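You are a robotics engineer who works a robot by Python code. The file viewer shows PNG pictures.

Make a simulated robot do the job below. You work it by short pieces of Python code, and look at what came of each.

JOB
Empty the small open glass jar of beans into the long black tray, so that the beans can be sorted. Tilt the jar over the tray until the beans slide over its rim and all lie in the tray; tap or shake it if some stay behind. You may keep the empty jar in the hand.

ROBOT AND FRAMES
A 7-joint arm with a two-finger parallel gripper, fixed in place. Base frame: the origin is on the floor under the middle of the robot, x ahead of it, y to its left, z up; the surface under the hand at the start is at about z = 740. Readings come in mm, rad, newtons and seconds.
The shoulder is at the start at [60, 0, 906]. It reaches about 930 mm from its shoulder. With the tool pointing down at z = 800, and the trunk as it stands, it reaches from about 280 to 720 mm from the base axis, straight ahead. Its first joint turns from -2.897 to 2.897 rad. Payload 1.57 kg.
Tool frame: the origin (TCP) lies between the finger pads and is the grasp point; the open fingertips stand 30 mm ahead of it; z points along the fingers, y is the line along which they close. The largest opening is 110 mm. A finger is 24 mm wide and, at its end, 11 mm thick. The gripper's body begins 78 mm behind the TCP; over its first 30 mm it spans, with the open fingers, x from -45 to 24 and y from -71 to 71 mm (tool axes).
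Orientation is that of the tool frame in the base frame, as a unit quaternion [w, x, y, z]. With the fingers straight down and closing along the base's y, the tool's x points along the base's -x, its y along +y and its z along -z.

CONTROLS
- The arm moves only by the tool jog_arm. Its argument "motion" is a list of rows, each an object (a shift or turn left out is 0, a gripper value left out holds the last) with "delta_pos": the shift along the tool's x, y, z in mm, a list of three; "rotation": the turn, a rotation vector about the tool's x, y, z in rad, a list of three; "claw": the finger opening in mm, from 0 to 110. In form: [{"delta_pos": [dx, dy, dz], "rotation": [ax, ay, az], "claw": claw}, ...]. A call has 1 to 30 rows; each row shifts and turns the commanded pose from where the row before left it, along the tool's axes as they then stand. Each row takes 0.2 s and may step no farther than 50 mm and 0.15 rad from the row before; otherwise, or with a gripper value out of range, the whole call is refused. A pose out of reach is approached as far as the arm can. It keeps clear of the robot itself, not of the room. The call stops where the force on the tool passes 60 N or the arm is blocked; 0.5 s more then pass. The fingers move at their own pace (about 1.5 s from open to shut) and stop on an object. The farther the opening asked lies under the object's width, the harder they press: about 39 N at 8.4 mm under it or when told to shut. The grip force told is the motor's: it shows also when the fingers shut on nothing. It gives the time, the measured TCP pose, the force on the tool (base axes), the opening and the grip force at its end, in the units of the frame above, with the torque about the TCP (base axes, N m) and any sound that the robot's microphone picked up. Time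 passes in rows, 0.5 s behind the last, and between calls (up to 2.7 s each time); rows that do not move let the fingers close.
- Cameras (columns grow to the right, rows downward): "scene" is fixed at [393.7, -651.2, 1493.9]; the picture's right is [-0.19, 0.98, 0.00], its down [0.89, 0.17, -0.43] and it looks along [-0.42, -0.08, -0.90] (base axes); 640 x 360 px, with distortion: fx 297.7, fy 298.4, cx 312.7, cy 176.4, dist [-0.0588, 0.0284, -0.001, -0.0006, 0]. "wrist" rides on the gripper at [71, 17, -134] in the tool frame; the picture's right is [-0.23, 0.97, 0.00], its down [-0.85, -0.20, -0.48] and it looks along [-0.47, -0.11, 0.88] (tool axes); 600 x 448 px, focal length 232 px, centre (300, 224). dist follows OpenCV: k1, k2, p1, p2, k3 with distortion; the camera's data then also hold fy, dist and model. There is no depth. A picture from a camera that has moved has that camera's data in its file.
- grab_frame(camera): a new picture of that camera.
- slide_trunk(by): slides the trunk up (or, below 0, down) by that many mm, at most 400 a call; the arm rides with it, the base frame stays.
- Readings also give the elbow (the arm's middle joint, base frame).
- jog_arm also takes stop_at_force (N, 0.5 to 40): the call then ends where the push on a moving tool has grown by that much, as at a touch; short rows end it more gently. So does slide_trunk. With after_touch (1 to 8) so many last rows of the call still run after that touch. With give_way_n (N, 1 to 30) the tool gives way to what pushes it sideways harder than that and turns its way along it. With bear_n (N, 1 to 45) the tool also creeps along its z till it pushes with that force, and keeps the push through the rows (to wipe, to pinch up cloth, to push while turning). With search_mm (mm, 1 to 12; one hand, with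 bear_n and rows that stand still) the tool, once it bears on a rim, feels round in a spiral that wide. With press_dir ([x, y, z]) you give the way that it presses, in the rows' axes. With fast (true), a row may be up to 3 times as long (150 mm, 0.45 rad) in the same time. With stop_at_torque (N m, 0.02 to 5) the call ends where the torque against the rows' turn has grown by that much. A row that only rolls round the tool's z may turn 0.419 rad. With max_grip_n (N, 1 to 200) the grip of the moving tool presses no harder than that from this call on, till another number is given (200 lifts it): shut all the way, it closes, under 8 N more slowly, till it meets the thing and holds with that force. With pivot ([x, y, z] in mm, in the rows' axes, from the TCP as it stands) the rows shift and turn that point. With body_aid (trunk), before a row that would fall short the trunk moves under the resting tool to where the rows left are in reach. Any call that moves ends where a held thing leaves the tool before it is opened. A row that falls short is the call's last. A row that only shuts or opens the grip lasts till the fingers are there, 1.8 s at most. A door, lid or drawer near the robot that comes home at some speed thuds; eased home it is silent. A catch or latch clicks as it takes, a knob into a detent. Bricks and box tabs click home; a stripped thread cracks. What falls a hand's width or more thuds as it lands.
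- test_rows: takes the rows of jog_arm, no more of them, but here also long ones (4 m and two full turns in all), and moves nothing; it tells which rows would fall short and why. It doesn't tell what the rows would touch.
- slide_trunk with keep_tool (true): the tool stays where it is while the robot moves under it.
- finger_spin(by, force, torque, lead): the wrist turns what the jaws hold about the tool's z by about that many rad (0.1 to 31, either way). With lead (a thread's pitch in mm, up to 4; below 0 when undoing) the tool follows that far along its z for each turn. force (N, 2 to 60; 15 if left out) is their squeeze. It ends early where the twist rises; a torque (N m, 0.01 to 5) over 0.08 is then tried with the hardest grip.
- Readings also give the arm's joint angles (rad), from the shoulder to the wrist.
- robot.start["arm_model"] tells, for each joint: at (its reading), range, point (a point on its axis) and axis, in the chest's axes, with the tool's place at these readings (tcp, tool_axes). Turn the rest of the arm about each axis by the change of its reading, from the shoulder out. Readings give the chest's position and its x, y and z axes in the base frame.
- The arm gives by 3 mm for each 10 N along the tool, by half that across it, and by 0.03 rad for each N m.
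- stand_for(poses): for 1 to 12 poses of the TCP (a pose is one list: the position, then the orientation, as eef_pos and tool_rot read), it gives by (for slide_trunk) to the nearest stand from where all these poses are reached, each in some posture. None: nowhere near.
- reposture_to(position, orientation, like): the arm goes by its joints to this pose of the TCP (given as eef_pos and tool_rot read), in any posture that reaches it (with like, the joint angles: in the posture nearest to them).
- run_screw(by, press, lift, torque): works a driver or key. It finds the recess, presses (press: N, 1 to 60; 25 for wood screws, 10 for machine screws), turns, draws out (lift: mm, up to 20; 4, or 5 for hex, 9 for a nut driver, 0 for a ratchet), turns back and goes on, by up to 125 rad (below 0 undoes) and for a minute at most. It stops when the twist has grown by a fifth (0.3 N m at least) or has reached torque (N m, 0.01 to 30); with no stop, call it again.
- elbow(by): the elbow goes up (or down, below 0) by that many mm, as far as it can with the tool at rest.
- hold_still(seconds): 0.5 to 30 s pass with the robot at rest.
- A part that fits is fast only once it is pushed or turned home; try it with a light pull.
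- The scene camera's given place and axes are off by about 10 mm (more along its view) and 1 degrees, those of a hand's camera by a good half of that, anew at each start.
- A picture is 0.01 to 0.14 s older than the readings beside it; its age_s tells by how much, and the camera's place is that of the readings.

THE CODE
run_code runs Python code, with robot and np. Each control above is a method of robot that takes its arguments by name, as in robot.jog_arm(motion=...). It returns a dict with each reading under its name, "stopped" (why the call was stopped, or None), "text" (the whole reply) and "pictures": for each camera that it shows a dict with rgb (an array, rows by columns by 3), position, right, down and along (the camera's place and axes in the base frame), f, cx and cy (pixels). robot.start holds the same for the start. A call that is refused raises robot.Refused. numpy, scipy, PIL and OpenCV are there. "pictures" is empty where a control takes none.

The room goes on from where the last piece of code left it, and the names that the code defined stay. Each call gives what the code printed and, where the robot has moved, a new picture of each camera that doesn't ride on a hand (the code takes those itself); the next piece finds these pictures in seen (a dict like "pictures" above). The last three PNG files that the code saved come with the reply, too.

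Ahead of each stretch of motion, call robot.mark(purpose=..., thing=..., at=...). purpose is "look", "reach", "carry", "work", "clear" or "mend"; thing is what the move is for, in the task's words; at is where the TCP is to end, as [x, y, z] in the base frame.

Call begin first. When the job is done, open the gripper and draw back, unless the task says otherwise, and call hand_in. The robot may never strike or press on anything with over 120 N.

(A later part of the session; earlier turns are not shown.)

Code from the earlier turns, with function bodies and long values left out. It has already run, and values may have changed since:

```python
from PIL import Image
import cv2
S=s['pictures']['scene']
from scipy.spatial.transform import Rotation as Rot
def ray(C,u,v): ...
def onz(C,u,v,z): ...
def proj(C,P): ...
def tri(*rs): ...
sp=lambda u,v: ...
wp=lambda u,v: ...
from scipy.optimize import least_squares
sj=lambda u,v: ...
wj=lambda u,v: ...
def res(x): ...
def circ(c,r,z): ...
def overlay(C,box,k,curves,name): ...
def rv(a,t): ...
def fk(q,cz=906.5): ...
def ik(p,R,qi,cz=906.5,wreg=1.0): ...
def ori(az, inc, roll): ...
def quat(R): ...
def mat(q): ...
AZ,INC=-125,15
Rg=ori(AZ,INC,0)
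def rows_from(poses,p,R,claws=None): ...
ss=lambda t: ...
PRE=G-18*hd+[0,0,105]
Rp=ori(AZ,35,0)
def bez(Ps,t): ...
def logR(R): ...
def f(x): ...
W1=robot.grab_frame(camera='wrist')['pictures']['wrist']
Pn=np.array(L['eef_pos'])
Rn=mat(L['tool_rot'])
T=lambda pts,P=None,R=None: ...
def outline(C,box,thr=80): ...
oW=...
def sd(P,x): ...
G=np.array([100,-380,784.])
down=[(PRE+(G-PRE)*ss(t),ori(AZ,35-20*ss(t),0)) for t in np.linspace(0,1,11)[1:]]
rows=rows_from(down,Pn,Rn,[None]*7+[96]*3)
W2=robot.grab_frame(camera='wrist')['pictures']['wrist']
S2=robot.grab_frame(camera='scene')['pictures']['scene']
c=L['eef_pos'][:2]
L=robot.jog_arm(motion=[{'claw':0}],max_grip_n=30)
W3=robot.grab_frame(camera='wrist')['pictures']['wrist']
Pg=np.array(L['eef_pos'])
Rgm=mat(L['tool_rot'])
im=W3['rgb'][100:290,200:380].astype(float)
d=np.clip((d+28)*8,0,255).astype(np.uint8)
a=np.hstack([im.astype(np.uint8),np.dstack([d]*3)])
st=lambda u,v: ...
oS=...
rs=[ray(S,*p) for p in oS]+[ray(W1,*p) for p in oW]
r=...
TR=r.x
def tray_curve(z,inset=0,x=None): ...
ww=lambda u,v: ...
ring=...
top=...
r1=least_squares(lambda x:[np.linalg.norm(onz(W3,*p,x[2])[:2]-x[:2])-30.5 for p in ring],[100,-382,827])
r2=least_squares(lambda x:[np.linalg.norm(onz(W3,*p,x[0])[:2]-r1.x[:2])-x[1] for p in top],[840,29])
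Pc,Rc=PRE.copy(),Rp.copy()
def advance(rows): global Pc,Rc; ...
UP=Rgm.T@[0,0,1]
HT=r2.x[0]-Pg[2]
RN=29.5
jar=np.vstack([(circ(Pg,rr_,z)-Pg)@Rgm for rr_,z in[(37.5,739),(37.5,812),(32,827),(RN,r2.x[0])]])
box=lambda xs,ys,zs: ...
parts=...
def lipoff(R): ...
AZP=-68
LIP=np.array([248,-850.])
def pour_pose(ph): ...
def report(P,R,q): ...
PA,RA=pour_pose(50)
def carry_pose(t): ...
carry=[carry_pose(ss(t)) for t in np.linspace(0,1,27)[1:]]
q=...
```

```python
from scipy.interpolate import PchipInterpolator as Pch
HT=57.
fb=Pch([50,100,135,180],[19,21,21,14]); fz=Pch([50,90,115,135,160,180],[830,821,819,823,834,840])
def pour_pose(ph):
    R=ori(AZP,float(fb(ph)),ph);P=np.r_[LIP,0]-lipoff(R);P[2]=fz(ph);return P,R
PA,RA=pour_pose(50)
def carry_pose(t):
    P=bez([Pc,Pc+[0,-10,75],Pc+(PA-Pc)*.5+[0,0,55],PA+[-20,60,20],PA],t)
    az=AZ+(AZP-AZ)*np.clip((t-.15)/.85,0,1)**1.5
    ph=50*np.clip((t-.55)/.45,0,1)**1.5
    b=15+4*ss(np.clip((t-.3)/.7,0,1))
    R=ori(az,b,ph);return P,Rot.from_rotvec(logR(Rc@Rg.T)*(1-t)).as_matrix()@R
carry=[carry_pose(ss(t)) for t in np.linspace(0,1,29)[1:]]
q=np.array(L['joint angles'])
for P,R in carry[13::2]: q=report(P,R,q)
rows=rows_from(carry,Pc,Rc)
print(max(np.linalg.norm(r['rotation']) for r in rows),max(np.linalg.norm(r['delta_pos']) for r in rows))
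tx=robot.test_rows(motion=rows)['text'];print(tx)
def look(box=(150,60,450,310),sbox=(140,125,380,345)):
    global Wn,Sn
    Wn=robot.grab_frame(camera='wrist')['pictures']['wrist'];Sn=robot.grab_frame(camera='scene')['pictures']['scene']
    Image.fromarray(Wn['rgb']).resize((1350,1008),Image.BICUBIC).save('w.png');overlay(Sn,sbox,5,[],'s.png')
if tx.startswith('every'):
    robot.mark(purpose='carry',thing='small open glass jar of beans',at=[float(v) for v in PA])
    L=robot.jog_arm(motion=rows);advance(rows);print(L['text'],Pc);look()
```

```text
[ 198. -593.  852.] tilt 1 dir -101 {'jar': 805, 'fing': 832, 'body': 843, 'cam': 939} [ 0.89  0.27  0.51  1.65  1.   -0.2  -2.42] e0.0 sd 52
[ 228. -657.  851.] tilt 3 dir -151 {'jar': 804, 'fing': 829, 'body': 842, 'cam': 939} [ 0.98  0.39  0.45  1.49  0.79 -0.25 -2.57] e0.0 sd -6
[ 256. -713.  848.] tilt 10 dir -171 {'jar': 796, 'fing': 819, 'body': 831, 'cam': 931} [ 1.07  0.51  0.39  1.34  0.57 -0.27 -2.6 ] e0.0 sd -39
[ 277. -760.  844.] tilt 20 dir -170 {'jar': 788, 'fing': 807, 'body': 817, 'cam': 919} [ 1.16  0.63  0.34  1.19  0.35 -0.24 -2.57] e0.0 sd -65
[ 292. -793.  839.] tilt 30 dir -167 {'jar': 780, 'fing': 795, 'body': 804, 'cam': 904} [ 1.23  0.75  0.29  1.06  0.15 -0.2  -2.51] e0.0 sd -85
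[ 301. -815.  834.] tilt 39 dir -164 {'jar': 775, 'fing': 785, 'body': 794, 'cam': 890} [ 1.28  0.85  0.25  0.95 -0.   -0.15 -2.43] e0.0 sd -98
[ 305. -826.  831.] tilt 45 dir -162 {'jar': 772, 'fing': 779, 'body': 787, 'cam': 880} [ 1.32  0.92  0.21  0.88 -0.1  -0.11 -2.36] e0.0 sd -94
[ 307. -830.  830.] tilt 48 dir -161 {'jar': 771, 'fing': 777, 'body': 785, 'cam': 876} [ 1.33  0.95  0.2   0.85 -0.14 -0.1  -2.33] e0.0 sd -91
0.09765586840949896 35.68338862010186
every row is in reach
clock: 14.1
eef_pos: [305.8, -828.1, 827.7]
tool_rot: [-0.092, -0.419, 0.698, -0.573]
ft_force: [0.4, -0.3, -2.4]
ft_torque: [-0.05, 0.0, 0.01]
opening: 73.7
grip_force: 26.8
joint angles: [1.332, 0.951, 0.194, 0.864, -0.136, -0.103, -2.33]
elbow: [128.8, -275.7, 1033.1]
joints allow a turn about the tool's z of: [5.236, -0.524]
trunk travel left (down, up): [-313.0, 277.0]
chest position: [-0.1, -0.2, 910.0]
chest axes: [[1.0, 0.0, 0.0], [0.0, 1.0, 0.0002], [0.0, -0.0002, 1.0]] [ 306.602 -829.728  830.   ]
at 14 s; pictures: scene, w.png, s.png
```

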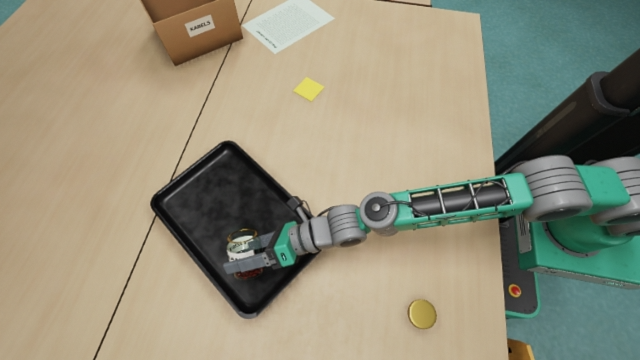

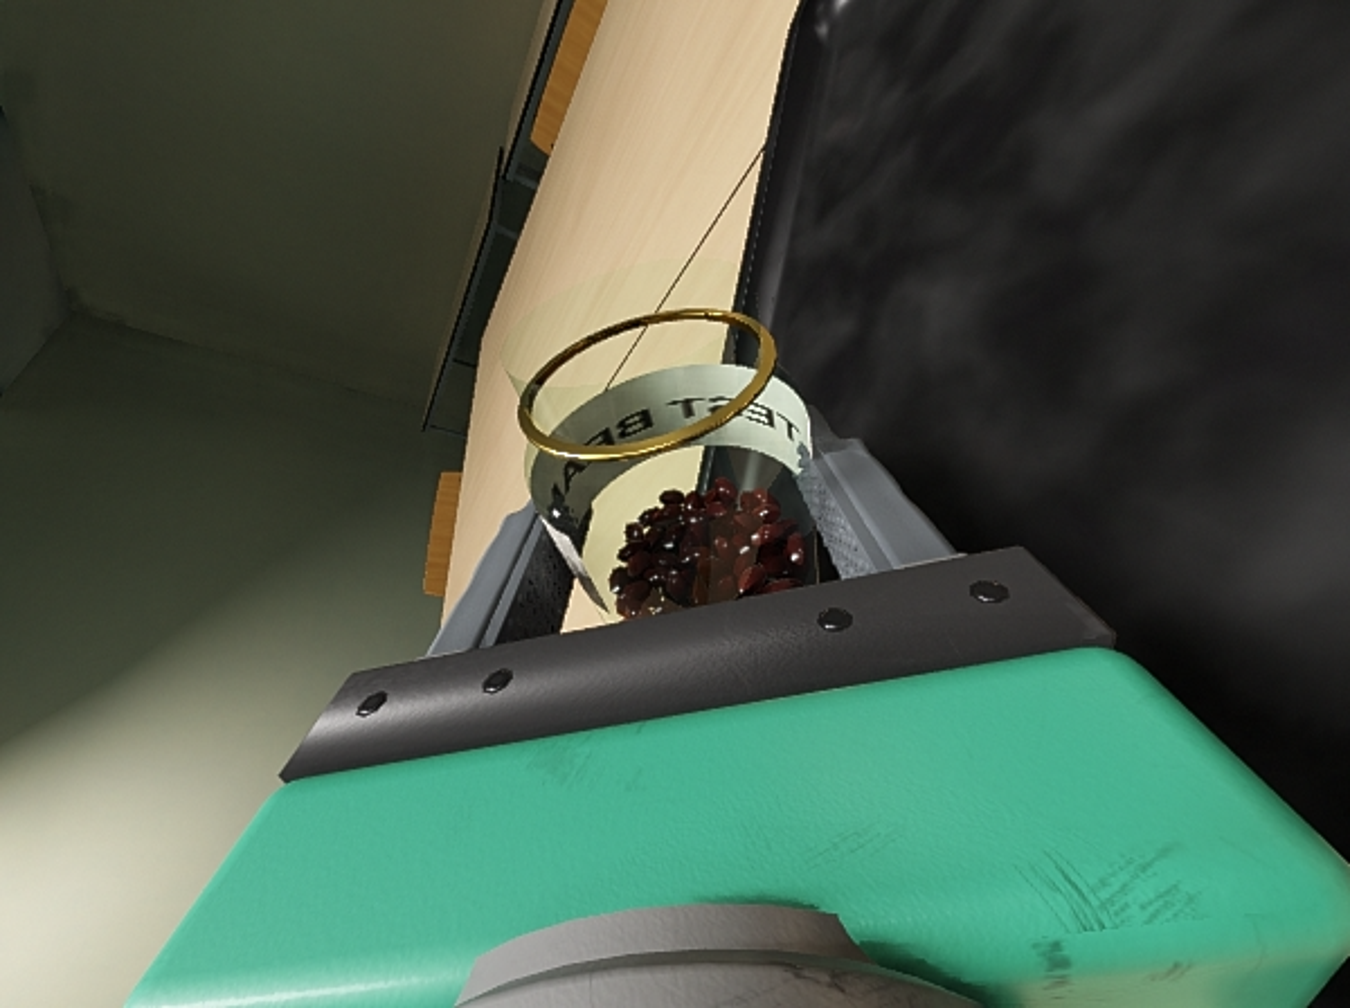

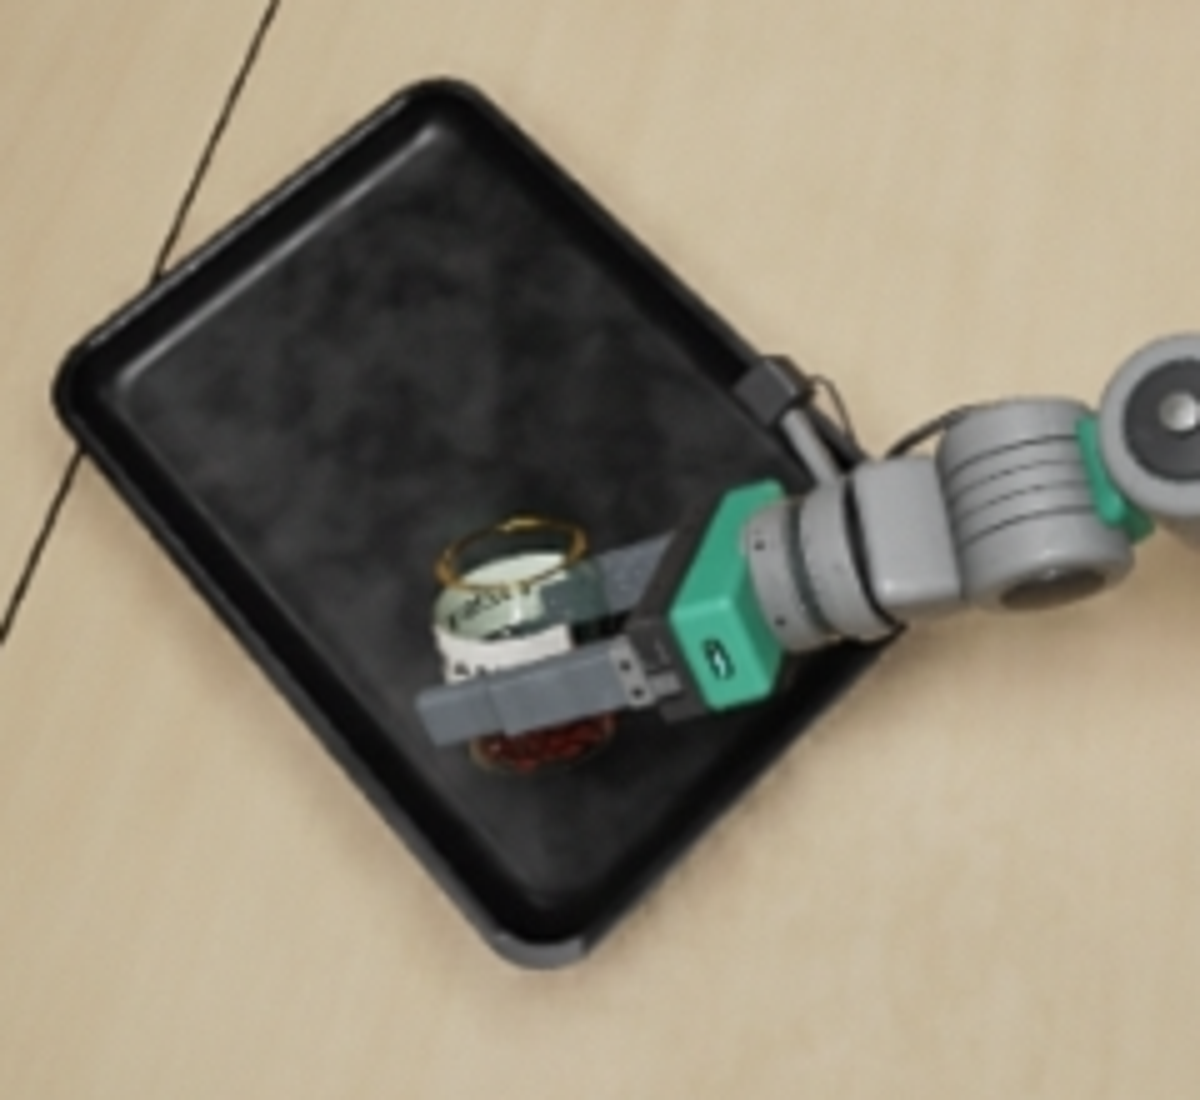

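```python
phs=50+np.cumsum([2,4,5.5,6,6,6,5,4.5,3.5,3,2.5,2]+[1.7]*17+[1.1]);print(phs[-1])
ps=[pour_pose(p) for p in phs];q=np.array(L['joint angles'])
for P,R in ps[2::3]: q=report(P,R,q)
rows=rows_from(ps,Pc,Rc);tx=robot.test_rows(motion=rows)['text'];print(tx)
if tx.startswith('every'):
    robot.mark(purpose='work',thing='pour the beans from the jar into the long black tray',at=[float(v) for v in ps[-1][0]])
    L=robot.jog_arm(motion=rows);advance(rows);print(L['text'],Pc);look()
```

```text
130.00000000000006
[ 309. -832.  827.] tilt 58 dir -164 {'jar': 770, 'fing': 770, 'body': 780, 'cam': 862} [ 1.33  0.98  0.18  0.84 -0.13 -0.07 -2.13] e0.0 sd -87
[ 309. -837.  823.] tilt 75 dir -168 {'jar': 774, 'fing': 764, 'body': 779, 'cam': 840} [ 1.33  1.02  0.15  0.8  -0.13 -0.04 -1.81] e0.0 sd -84
[ 306. -842.  821.] tilt 87 dir -173 {'jar': 780, 'fing': 763, 'body': 781, 'cam': 825} [ 1.34  1.05  0.13  0.77 -0.14 -0.01 -1.58] e0.0 sd -84
[ 303. -845.  820.] tilt 94 dir -175 {'jar': 780, 'fing': 762, 'body': 777, 'cam': 813} [ 1.34  1.07  0.12  0.75 -0.15 -0.   -1.45] e0.0 sd -85
[ 300. -848.  819.] tilt 98 dir -177 {'jar': 778, 'fing': 761, 'body': 776, 'cam': 806} [ 1.35  1.08  0.12  0.74 -0.15  0.   -1.37] e0.0 sd -86
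[ 297. -849.  819.] tilt 103 dir -179 {'jar': 776, 'fing': 761, 'body': 775, 'cam': 799} [ 1.36  1.09  0.11  0.73 -0.16  0.01 -1.28] e0.0 sd -88
[ 294. -851.  819.] tilt 107 dir 178 {'jar': 774, 'fing': 762, 'body': 775, 'cam': 792} [ 1.36  1.1   0.11  0.72 -0.16  0.01 -1.19] e0.0 sd -89
[ 290. -853.  819.] tilt 111 dir 176 {'jar': 771, 'fing': 763, 'body': 776, 'cam': 787} [ 1.37  1.11  0.1   0.72 -0.17  0.02 -1.1 ] e0.0 sd -91
[ 286. -855.  820.] tilt 115 dir 173 {'jar': 769, 'fing': 765, 'body': 778, 'cam': 783} [ 1.37  1.11  0.1   0.71 -0.18  0.02 -1.02] e0.0 sd -94
[ 283. -856.  822.] tilt 119 dir 170 {'jar': 768, 'fing': 768, 'body': 780, 'cam': 780} [ 1.38  1.12  0.09  0.71 -0.18  0.03 -0.94] e0.0 sd -96
every row is in reach
clock: 20.5
eef_pos: [283.3, -854.5, 819.1]
tool_rot: [0.29, 0.13, 0.815, -0.484]
ft_force: [-0.3, -0.3, -2.6]
ft_torque: [-0.03, -0.03, -0.02]
opening: 73.7
grip_force: 25.7
joint angles: [1.381, 1.108, 0.105, 0.707, -0.178, 0.026, -0.937]
elbow: [116.4, -294.0, 997.0]
joints allow a turn about the tool's z of: [3.84, -1.92]
trunk travel left (down, up): [-313.0, 277.0]
chest position: [0.0, -0.3, 910.0]
chest axes: [[1.0, 0.0, -0.0001], [0.0, 1.0, 0.0003], [0.0001, -0.0003, 1.0]] [ 282.936 -855.998  821.612]
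at 21 s; pictures: scene, w.png, s.png
```

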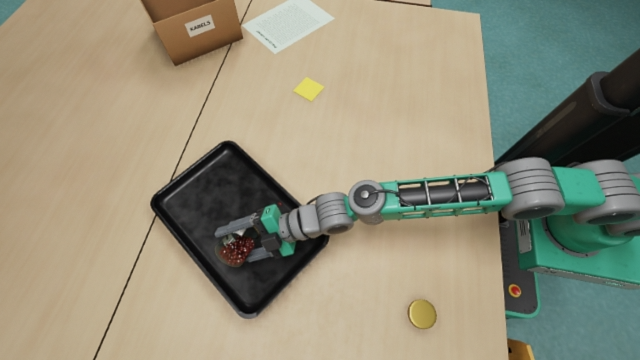

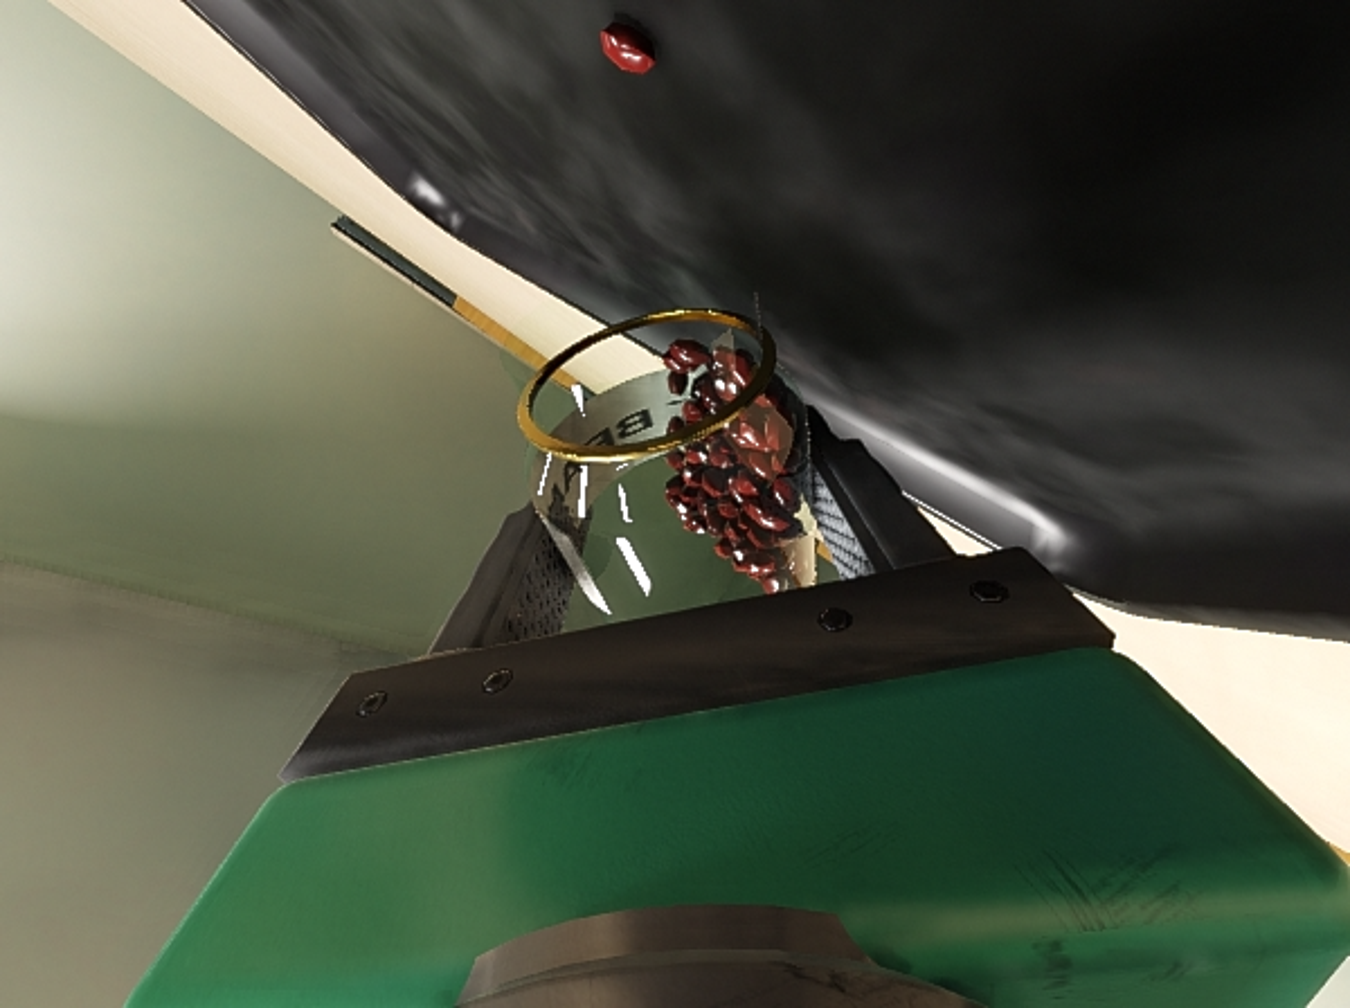

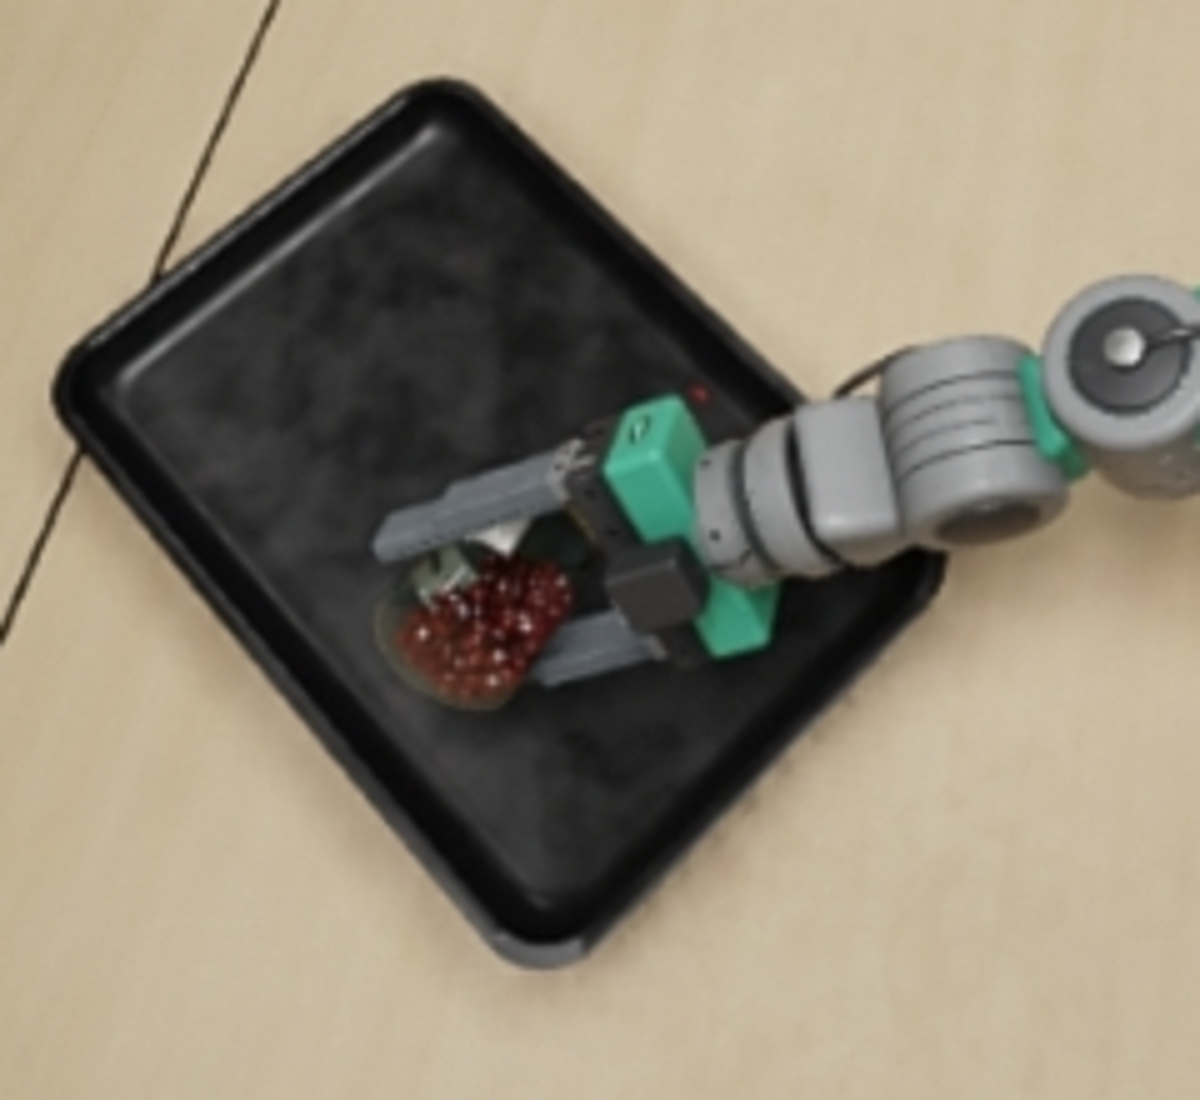

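```python
Sa,Wa=Sn,Wn
print(onz(Sa,140+699/5-.5,125+394/5-.5,746),onz(Wa,628/2.25-3.5,47/2.25+1.5,746))
look()
Image.fromarray(Sn['rgb']).resize((1600,900),Image.BICUBIC).save('sf.png')
```

```text
[ 141.823 -790.5    746.   ] [ 207.237 -857.417  746.   ]
at 22 s; pictures: w.png, s.png, sf.png
```

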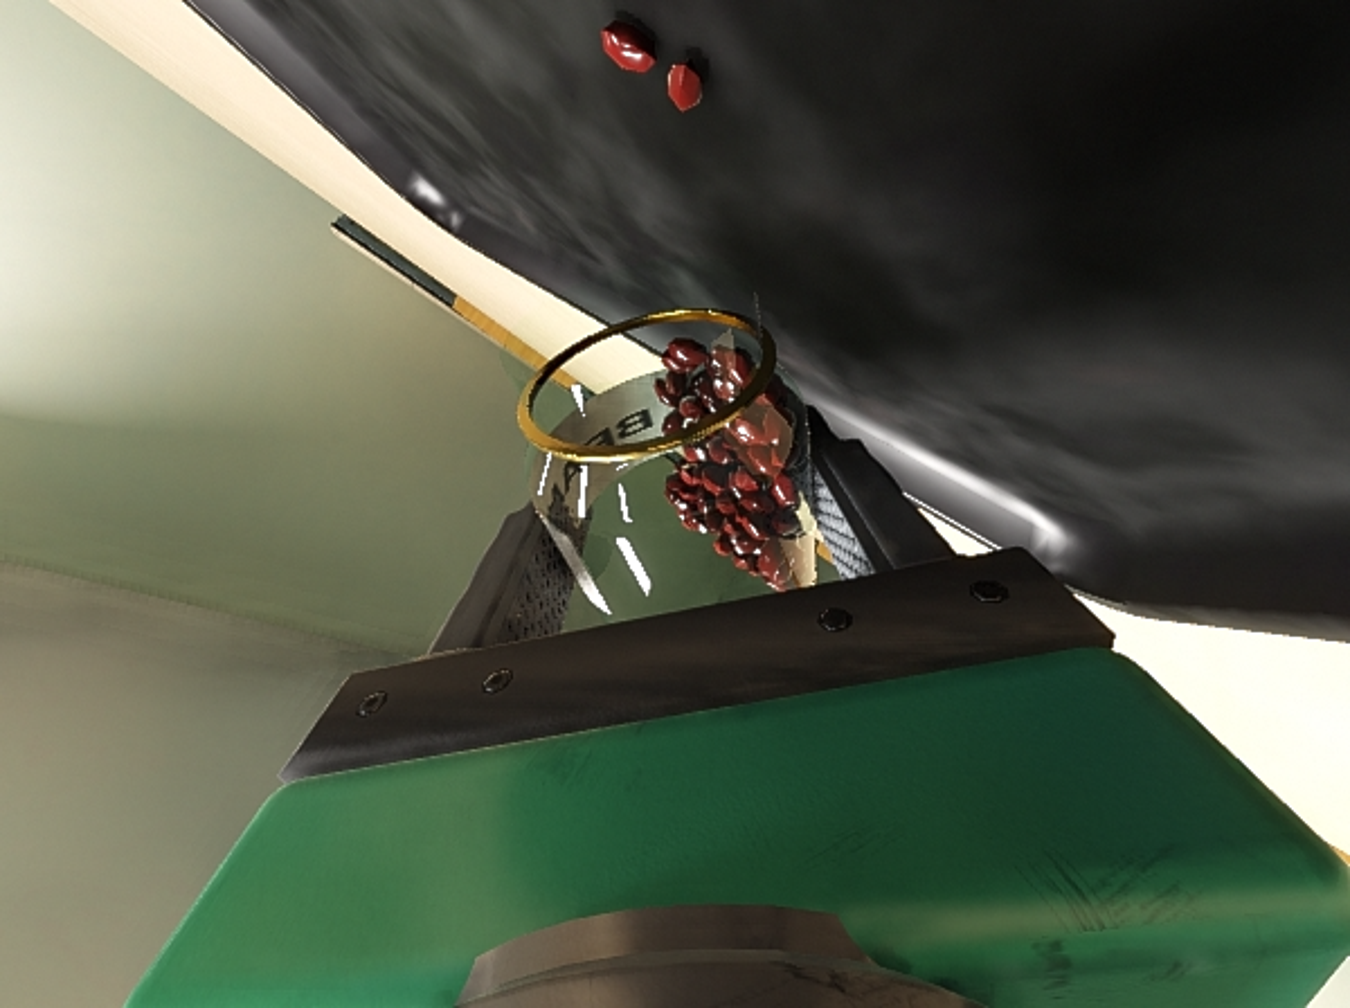

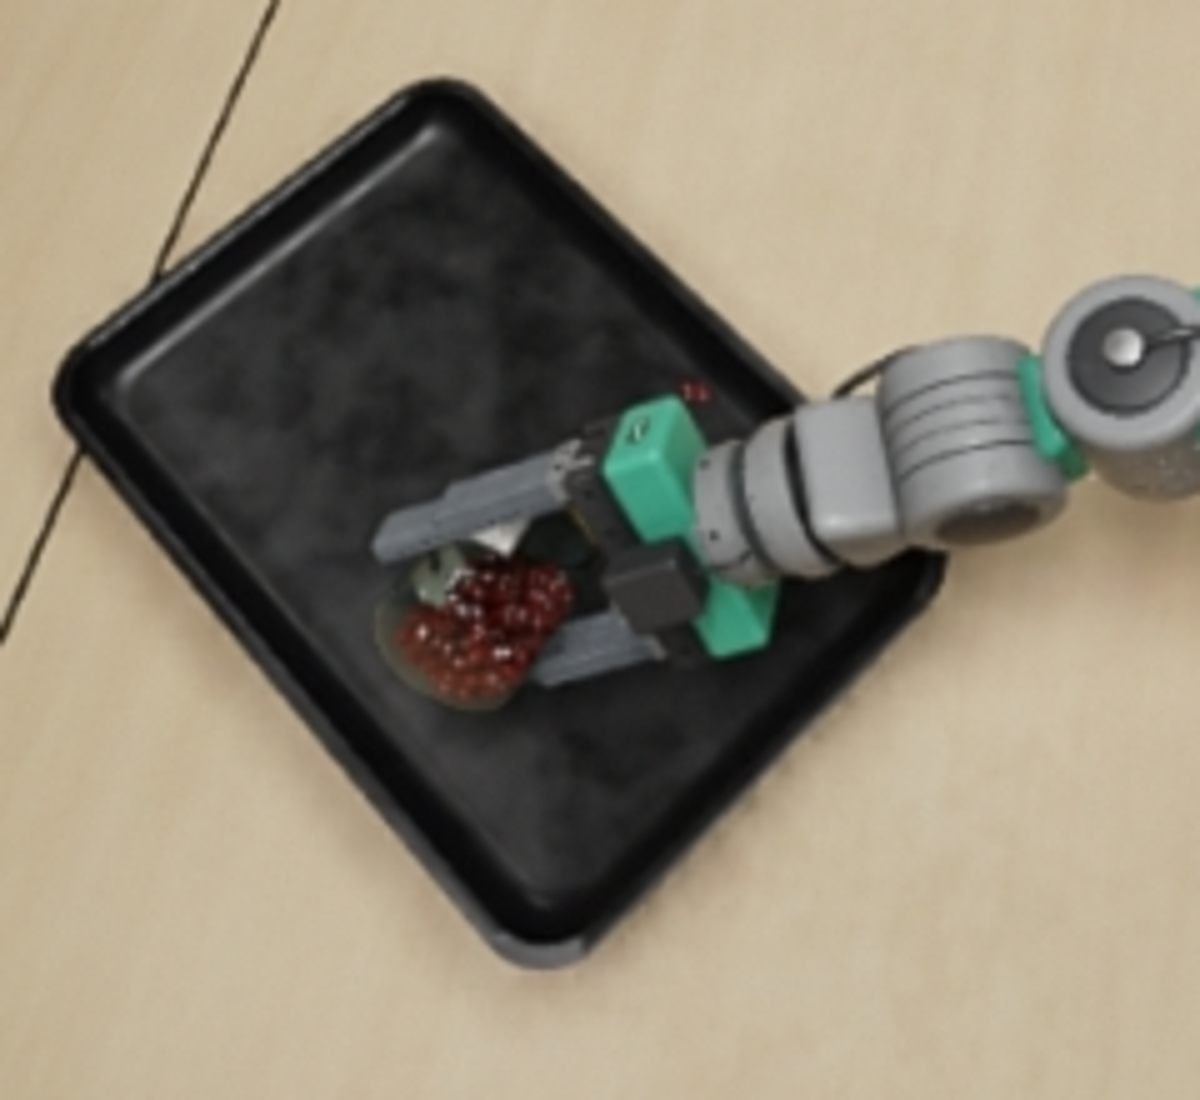

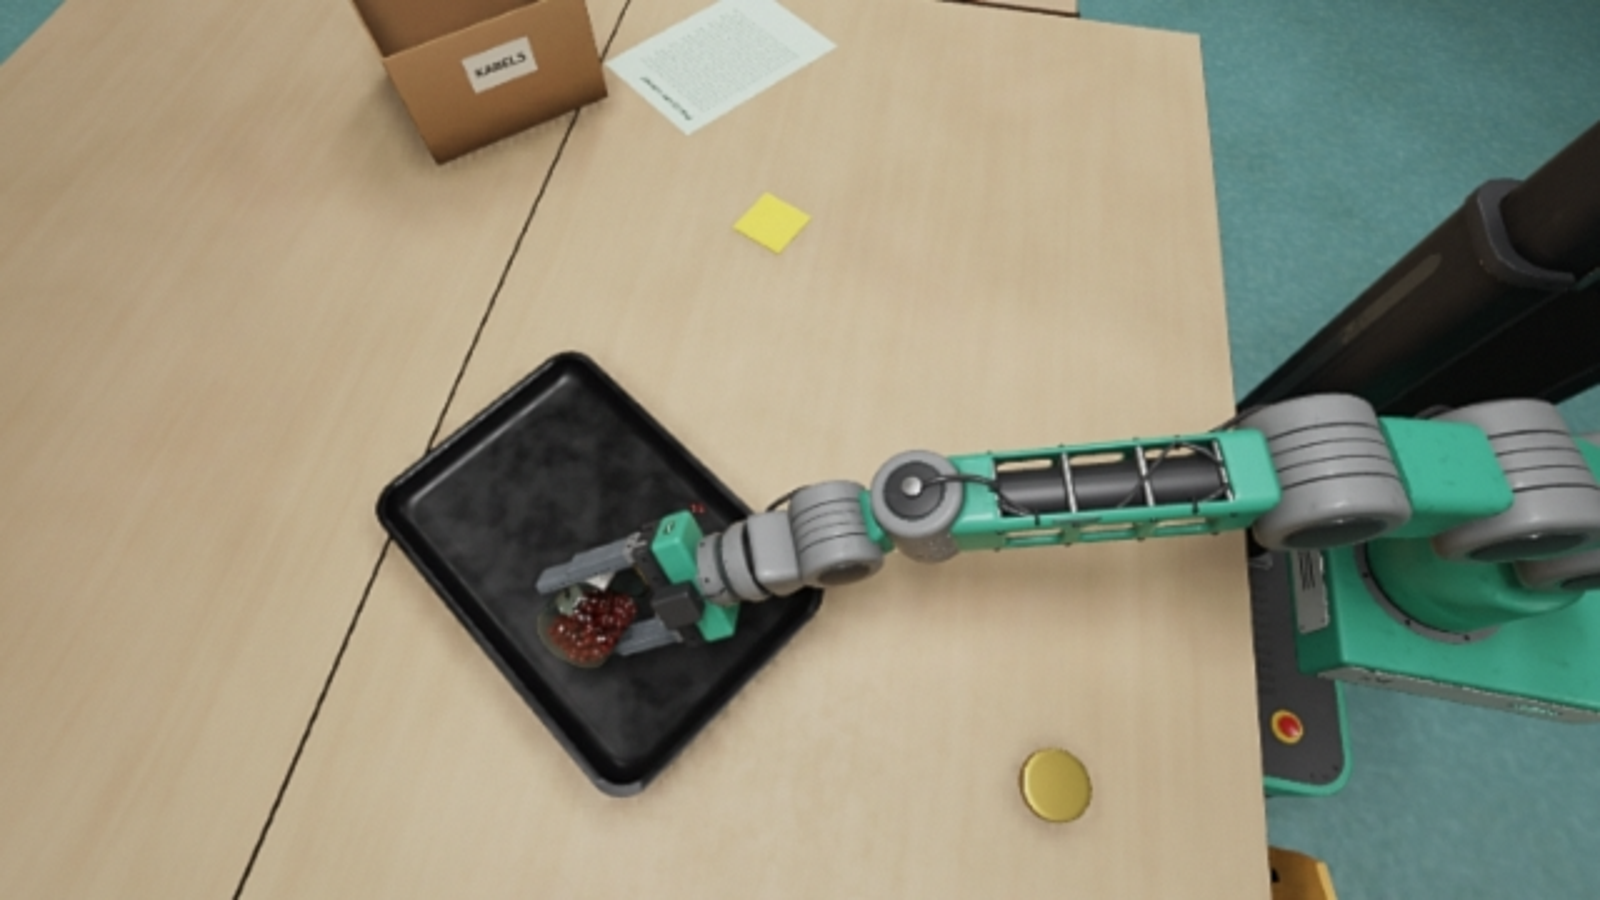

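```python
def pour2(ph,sh):
    R=ori(AZP-2*sh,float(fb(ph)),ph);P=np.r_[LIP+sh*np.array([27,-9]),0]-lipoff(R);P[2]=fz(ph)-2*sh;return P,R
phs=130+np.cumsum([.1,.2,.3,.4,.5,.6]+[.8]*23+[.5]);print(phs[-1])
ps=[pour2(p,ss(min(1,(i+1)/8))) for i,p in enumerate(phs)];q=np.array(L['joint angles'])
for P,R in ps[2::3]: q=report(P,R,q)
rows=rows_from(ps,Pc,Rc);tx=robot.test_rows(motion=rows)['text'];print(tx)
if tx.startswith('every'):
    robot.mark(purpose='work',thing='pour the beans from the jar into the long black tray',at=[float(v) for v in ps[-1][0]])
    L=robot.jog_arm(motion=rows);advance(rows);print(L['text'],Pc);look()
```

```text
151.0
[ 291. -859.  821.] tilt 120 dir 169 {'jar': 767, 'fing': 768, 'body': 780, 'cam': 779} [ 1.36  1.15  0.08  0.67 -0.15  0.04 -0.91] e0.0 sd -87
[ 304. -865.  821.] tilt 121 dir 167 {'jar': 766, 'fing': 768, 'body': 780, 'cam': 778} [ 1.34  1.22  0.04  0.59 -0.11  0.08 -0.87] e0.0 sd -73
[ 306. -867.  821.] tilt 123 dir 165 {'jar': 765, 'fing': 769, 'body': 781, 'cam': 776} [ 1.33  1.24  0.03  0.57 -0.1   0.1  -0.82] e0.0 sd -70
[ 304. -868.  822.] tilt 124 dir 164 {'jar': 765, 'fing': 771, 'body': 783, 'cam': 775} [ 1.33  1.24  0.03  0.57 -0.1   0.1  -0.78] e0.0 sd -72
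[ 302. -868.  822.] tilt 126 dir 162 {'jar': 765, 'fing': 773, 'body': 785, 'cam': 775} [ 1.34  1.24  0.03  0.58 -0.11  0.09 -0.74] e0.0 sd -73
[ 300. -868.  823.] tilt 128 dir 160 {'jar': 765, 'fing': 775, 'body': 787, 'cam': 774} [ 1.34  1.23  0.03  0.58 -0.11  0.09 -0.7 ] e0.0 sd -75
[ 298. -868.  825.] tilt 130 dir 158 {'jar': 766, 'fing': 778, 'body': 790, 'cam': 774} [ 1.34  1.23  0.04  0.59 -0.11  0.08 -0.66] e0.0 sd -77
[ 296. -868.  826.] tilt 132 dir 156 {'jar': 766, 'fing': 780, 'body': 792, 'cam': 773} [ 1.35  1.22  0.04  0.59 -0.12  0.08 -0.62] e0.0 sd -78
[ 294. -868.  827.] tilt 133 dir 154 {'jar': 767, 'fing': 783, 'body': 795, 'cam': 773} [ 1.35  1.21  0.04  0.6  -0.12  0.07 -0.58] e0.0 sd -80
[ 292. -868.  828.] tilt 135 dir 152 {'jar': 767, 'fing': 785, 'body': 797, 'cam': 773} [ 1.35  1.2   0.05  0.61 -0.12  0.06 -0.54] e0.0 sd -82
every row is in reach
clock: 28.1
eef_pos: [290.6, -868.4, 826.3]
tool_rot: [0.373, 0.287, 0.766, -0.438]
ft_force: [-1.0, -0.6, -2.2]
ft_torque: [-0.02, 0.01, 0.01]
opening: 73.7
grip_force: 25.9
joint angles: [1.356, 1.194, 0.058, 0.614, -0.127, 0.056, -0.546]
elbow: [125.2, -300.0, 980.9]
joints allow a turn about the tool's z of: [3.491, -2.443]
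trunk travel left (down, up): [-313.0, 277.0]
chest position: [-0.1, -0.3, 910.0]
chest axes: [[1.0, 0.0, 0.0], [0.0, 1.0, 0.0003], [0.0, -0.0003, 1.0]] [ 292.135 -868.161  828.006]
at 28 s; pictures: scene, w.png, s.png
```

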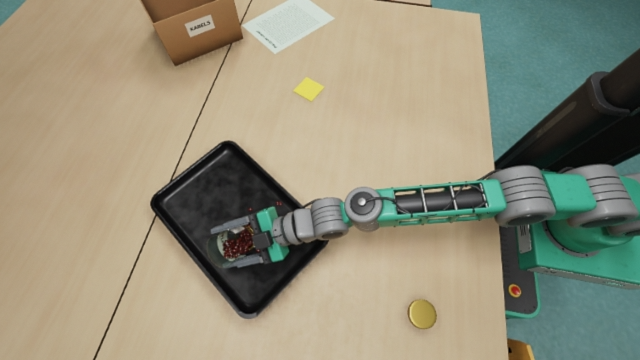

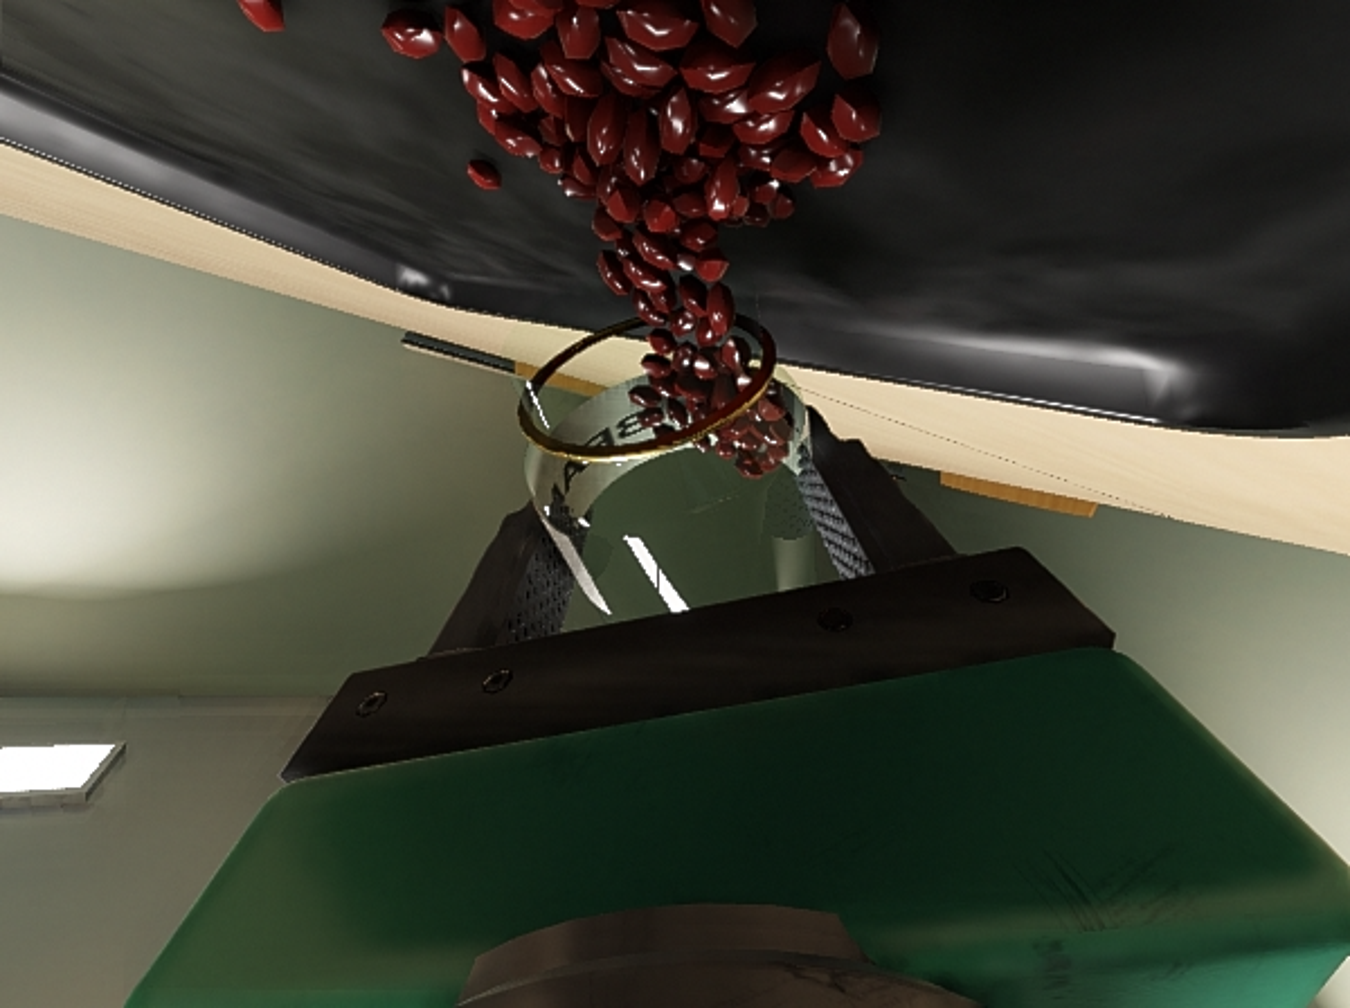

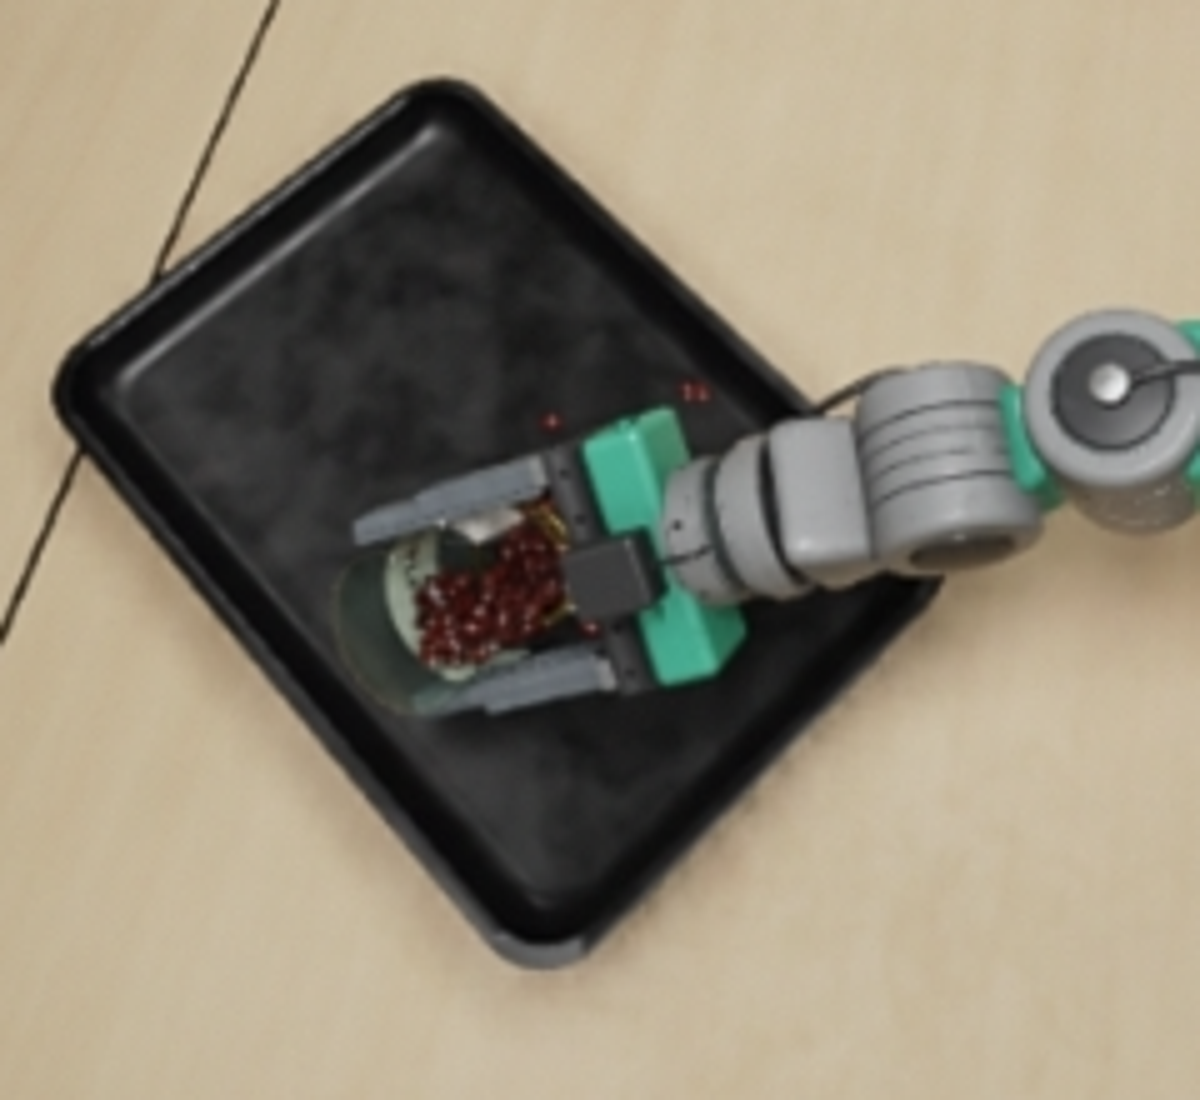

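```python
b0=float(fb(151));z0=Pc[2]
def pour3(t):
    R=ori(-70,b0+(10-b0)*t,151+26*t);P=np.r_[LIP+[27,-9]+t*np.array([-8,-10]),0]-lipoff(R);P[2]=z0+(849-z0)*t;return P,R
w_=np.array([.4,.8]+[1]*18+[.8,.4]);ps=[pour3(t) for t in np.cumsum(w_)/w_.sum()];q=np.array(L['joint angles'])
for P,R in ps[::3]: q=report(P,R,q)
rows=rows_from(ps,Pc,Rc);tx=robot.test_rows(motion=rows)['text'];print(tx)
if tx.startswith('every'):
    robot.mark(purpose='work',thing='pour the beans from the jar into the long black tray',at=[float(v) for v in ps[-1][0]])
    L=robot.jog_arm(motion=rows);advance(rows);print(L['text'],Pc);look()
```

```text
[ 291. -868.  828.] tilt 135 dir 151 {'jar': 767, 'fing': 786, 'body': 797, 'cam': 773} [ 1.35  1.2   0.06  0.61 -0.13  0.05 -0.54] e0.0 sd -82
[ 287. -869.  831.] tilt 139 dir 148 {'jar': 769, 'fing': 791, 'body': 801, 'cam': 771} [ 1.36  1.18  0.07  0.63 -0.13  0.01 -0.48] e0.0 sd -86
[ 282. -869.  834.] tilt 142 dir 145 {'jar': 772, 'fing': 798, 'body': 805, 'cam': 770} [ 1.37  1.16  0.09  0.65 -0.14 -0.03 -0.42] e0.0 sd -89
[ 278. -869.  837.] tilt 145 dir 141 {'jar': 774, 'fing': 804, 'body': 810, 'cam': 770} [ 1.38  1.14  0.1   0.67 -0.15 -0.07 -0.35] e0.0 sd -93
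[ 274. -868.  841.] tilt 148 dir 136 {'jar': 777, 'fing': 810, 'body': 815, 'cam': 770} [ 1.39  1.12  0.11  0.69 -0.16 -0.11 -0.29] e0.0 sd -97
[ 270. -868.  844.] tilt 151 dir 130 {'jar': 780, 'fing': 817, 'body': 820, 'cam': 770} [ 1.39  1.11  0.13  0.71 -0.17 -0.15 -0.23] e0.0 sd -100
[ 267. -867.  847.] tilt 153 dir 123 {'jar': 783, 'fing': 824, 'body': 825, 'cam': 772} [ 1.4   1.09  0.14  0.73 -0.18 -0.19 -0.17] e0.0 sd -103
[ 266. -867.  849.] tilt 155 dir 117 {'jar': 785, 'fing': 829, 'body': 829, 'cam': 773} [ 1.4   1.09  0.15  0.74 -0.18 -0.22 -0.12] e0.0 sd -104
every row is in reach
clock: 35.5
eef_pos: [265.4, -865.6, 847.6]
tool_rot: [0.518, 0.423, 0.639, -0.381]
ft_force: [-0.9, 0.0, -1.1]
ft_torque: [-0.01, 0.0, -0.01]
opening: 73.7
grip_force: 26.5
joint angles: [1.403, 1.082, 0.152, 0.738, -0.187, -0.216, -0.124]
elbow: [112.5, -294.4, 1002.3]
joints allow a turn about the tool's z of: [3.142, -2.793]
trunk travel left (down, up): [-313.0, 277.0]
chest position: [-0.1, -0.2, 910.0]
chest axes: [[1.0, 0.0, 0.0], [0.0, 1.0, 0.0002], [0.0, -0.0002, 1.0]] [ 265.764 -866.612  849.   ]
at 36 s; pictures: scene, w.png, s.png
```

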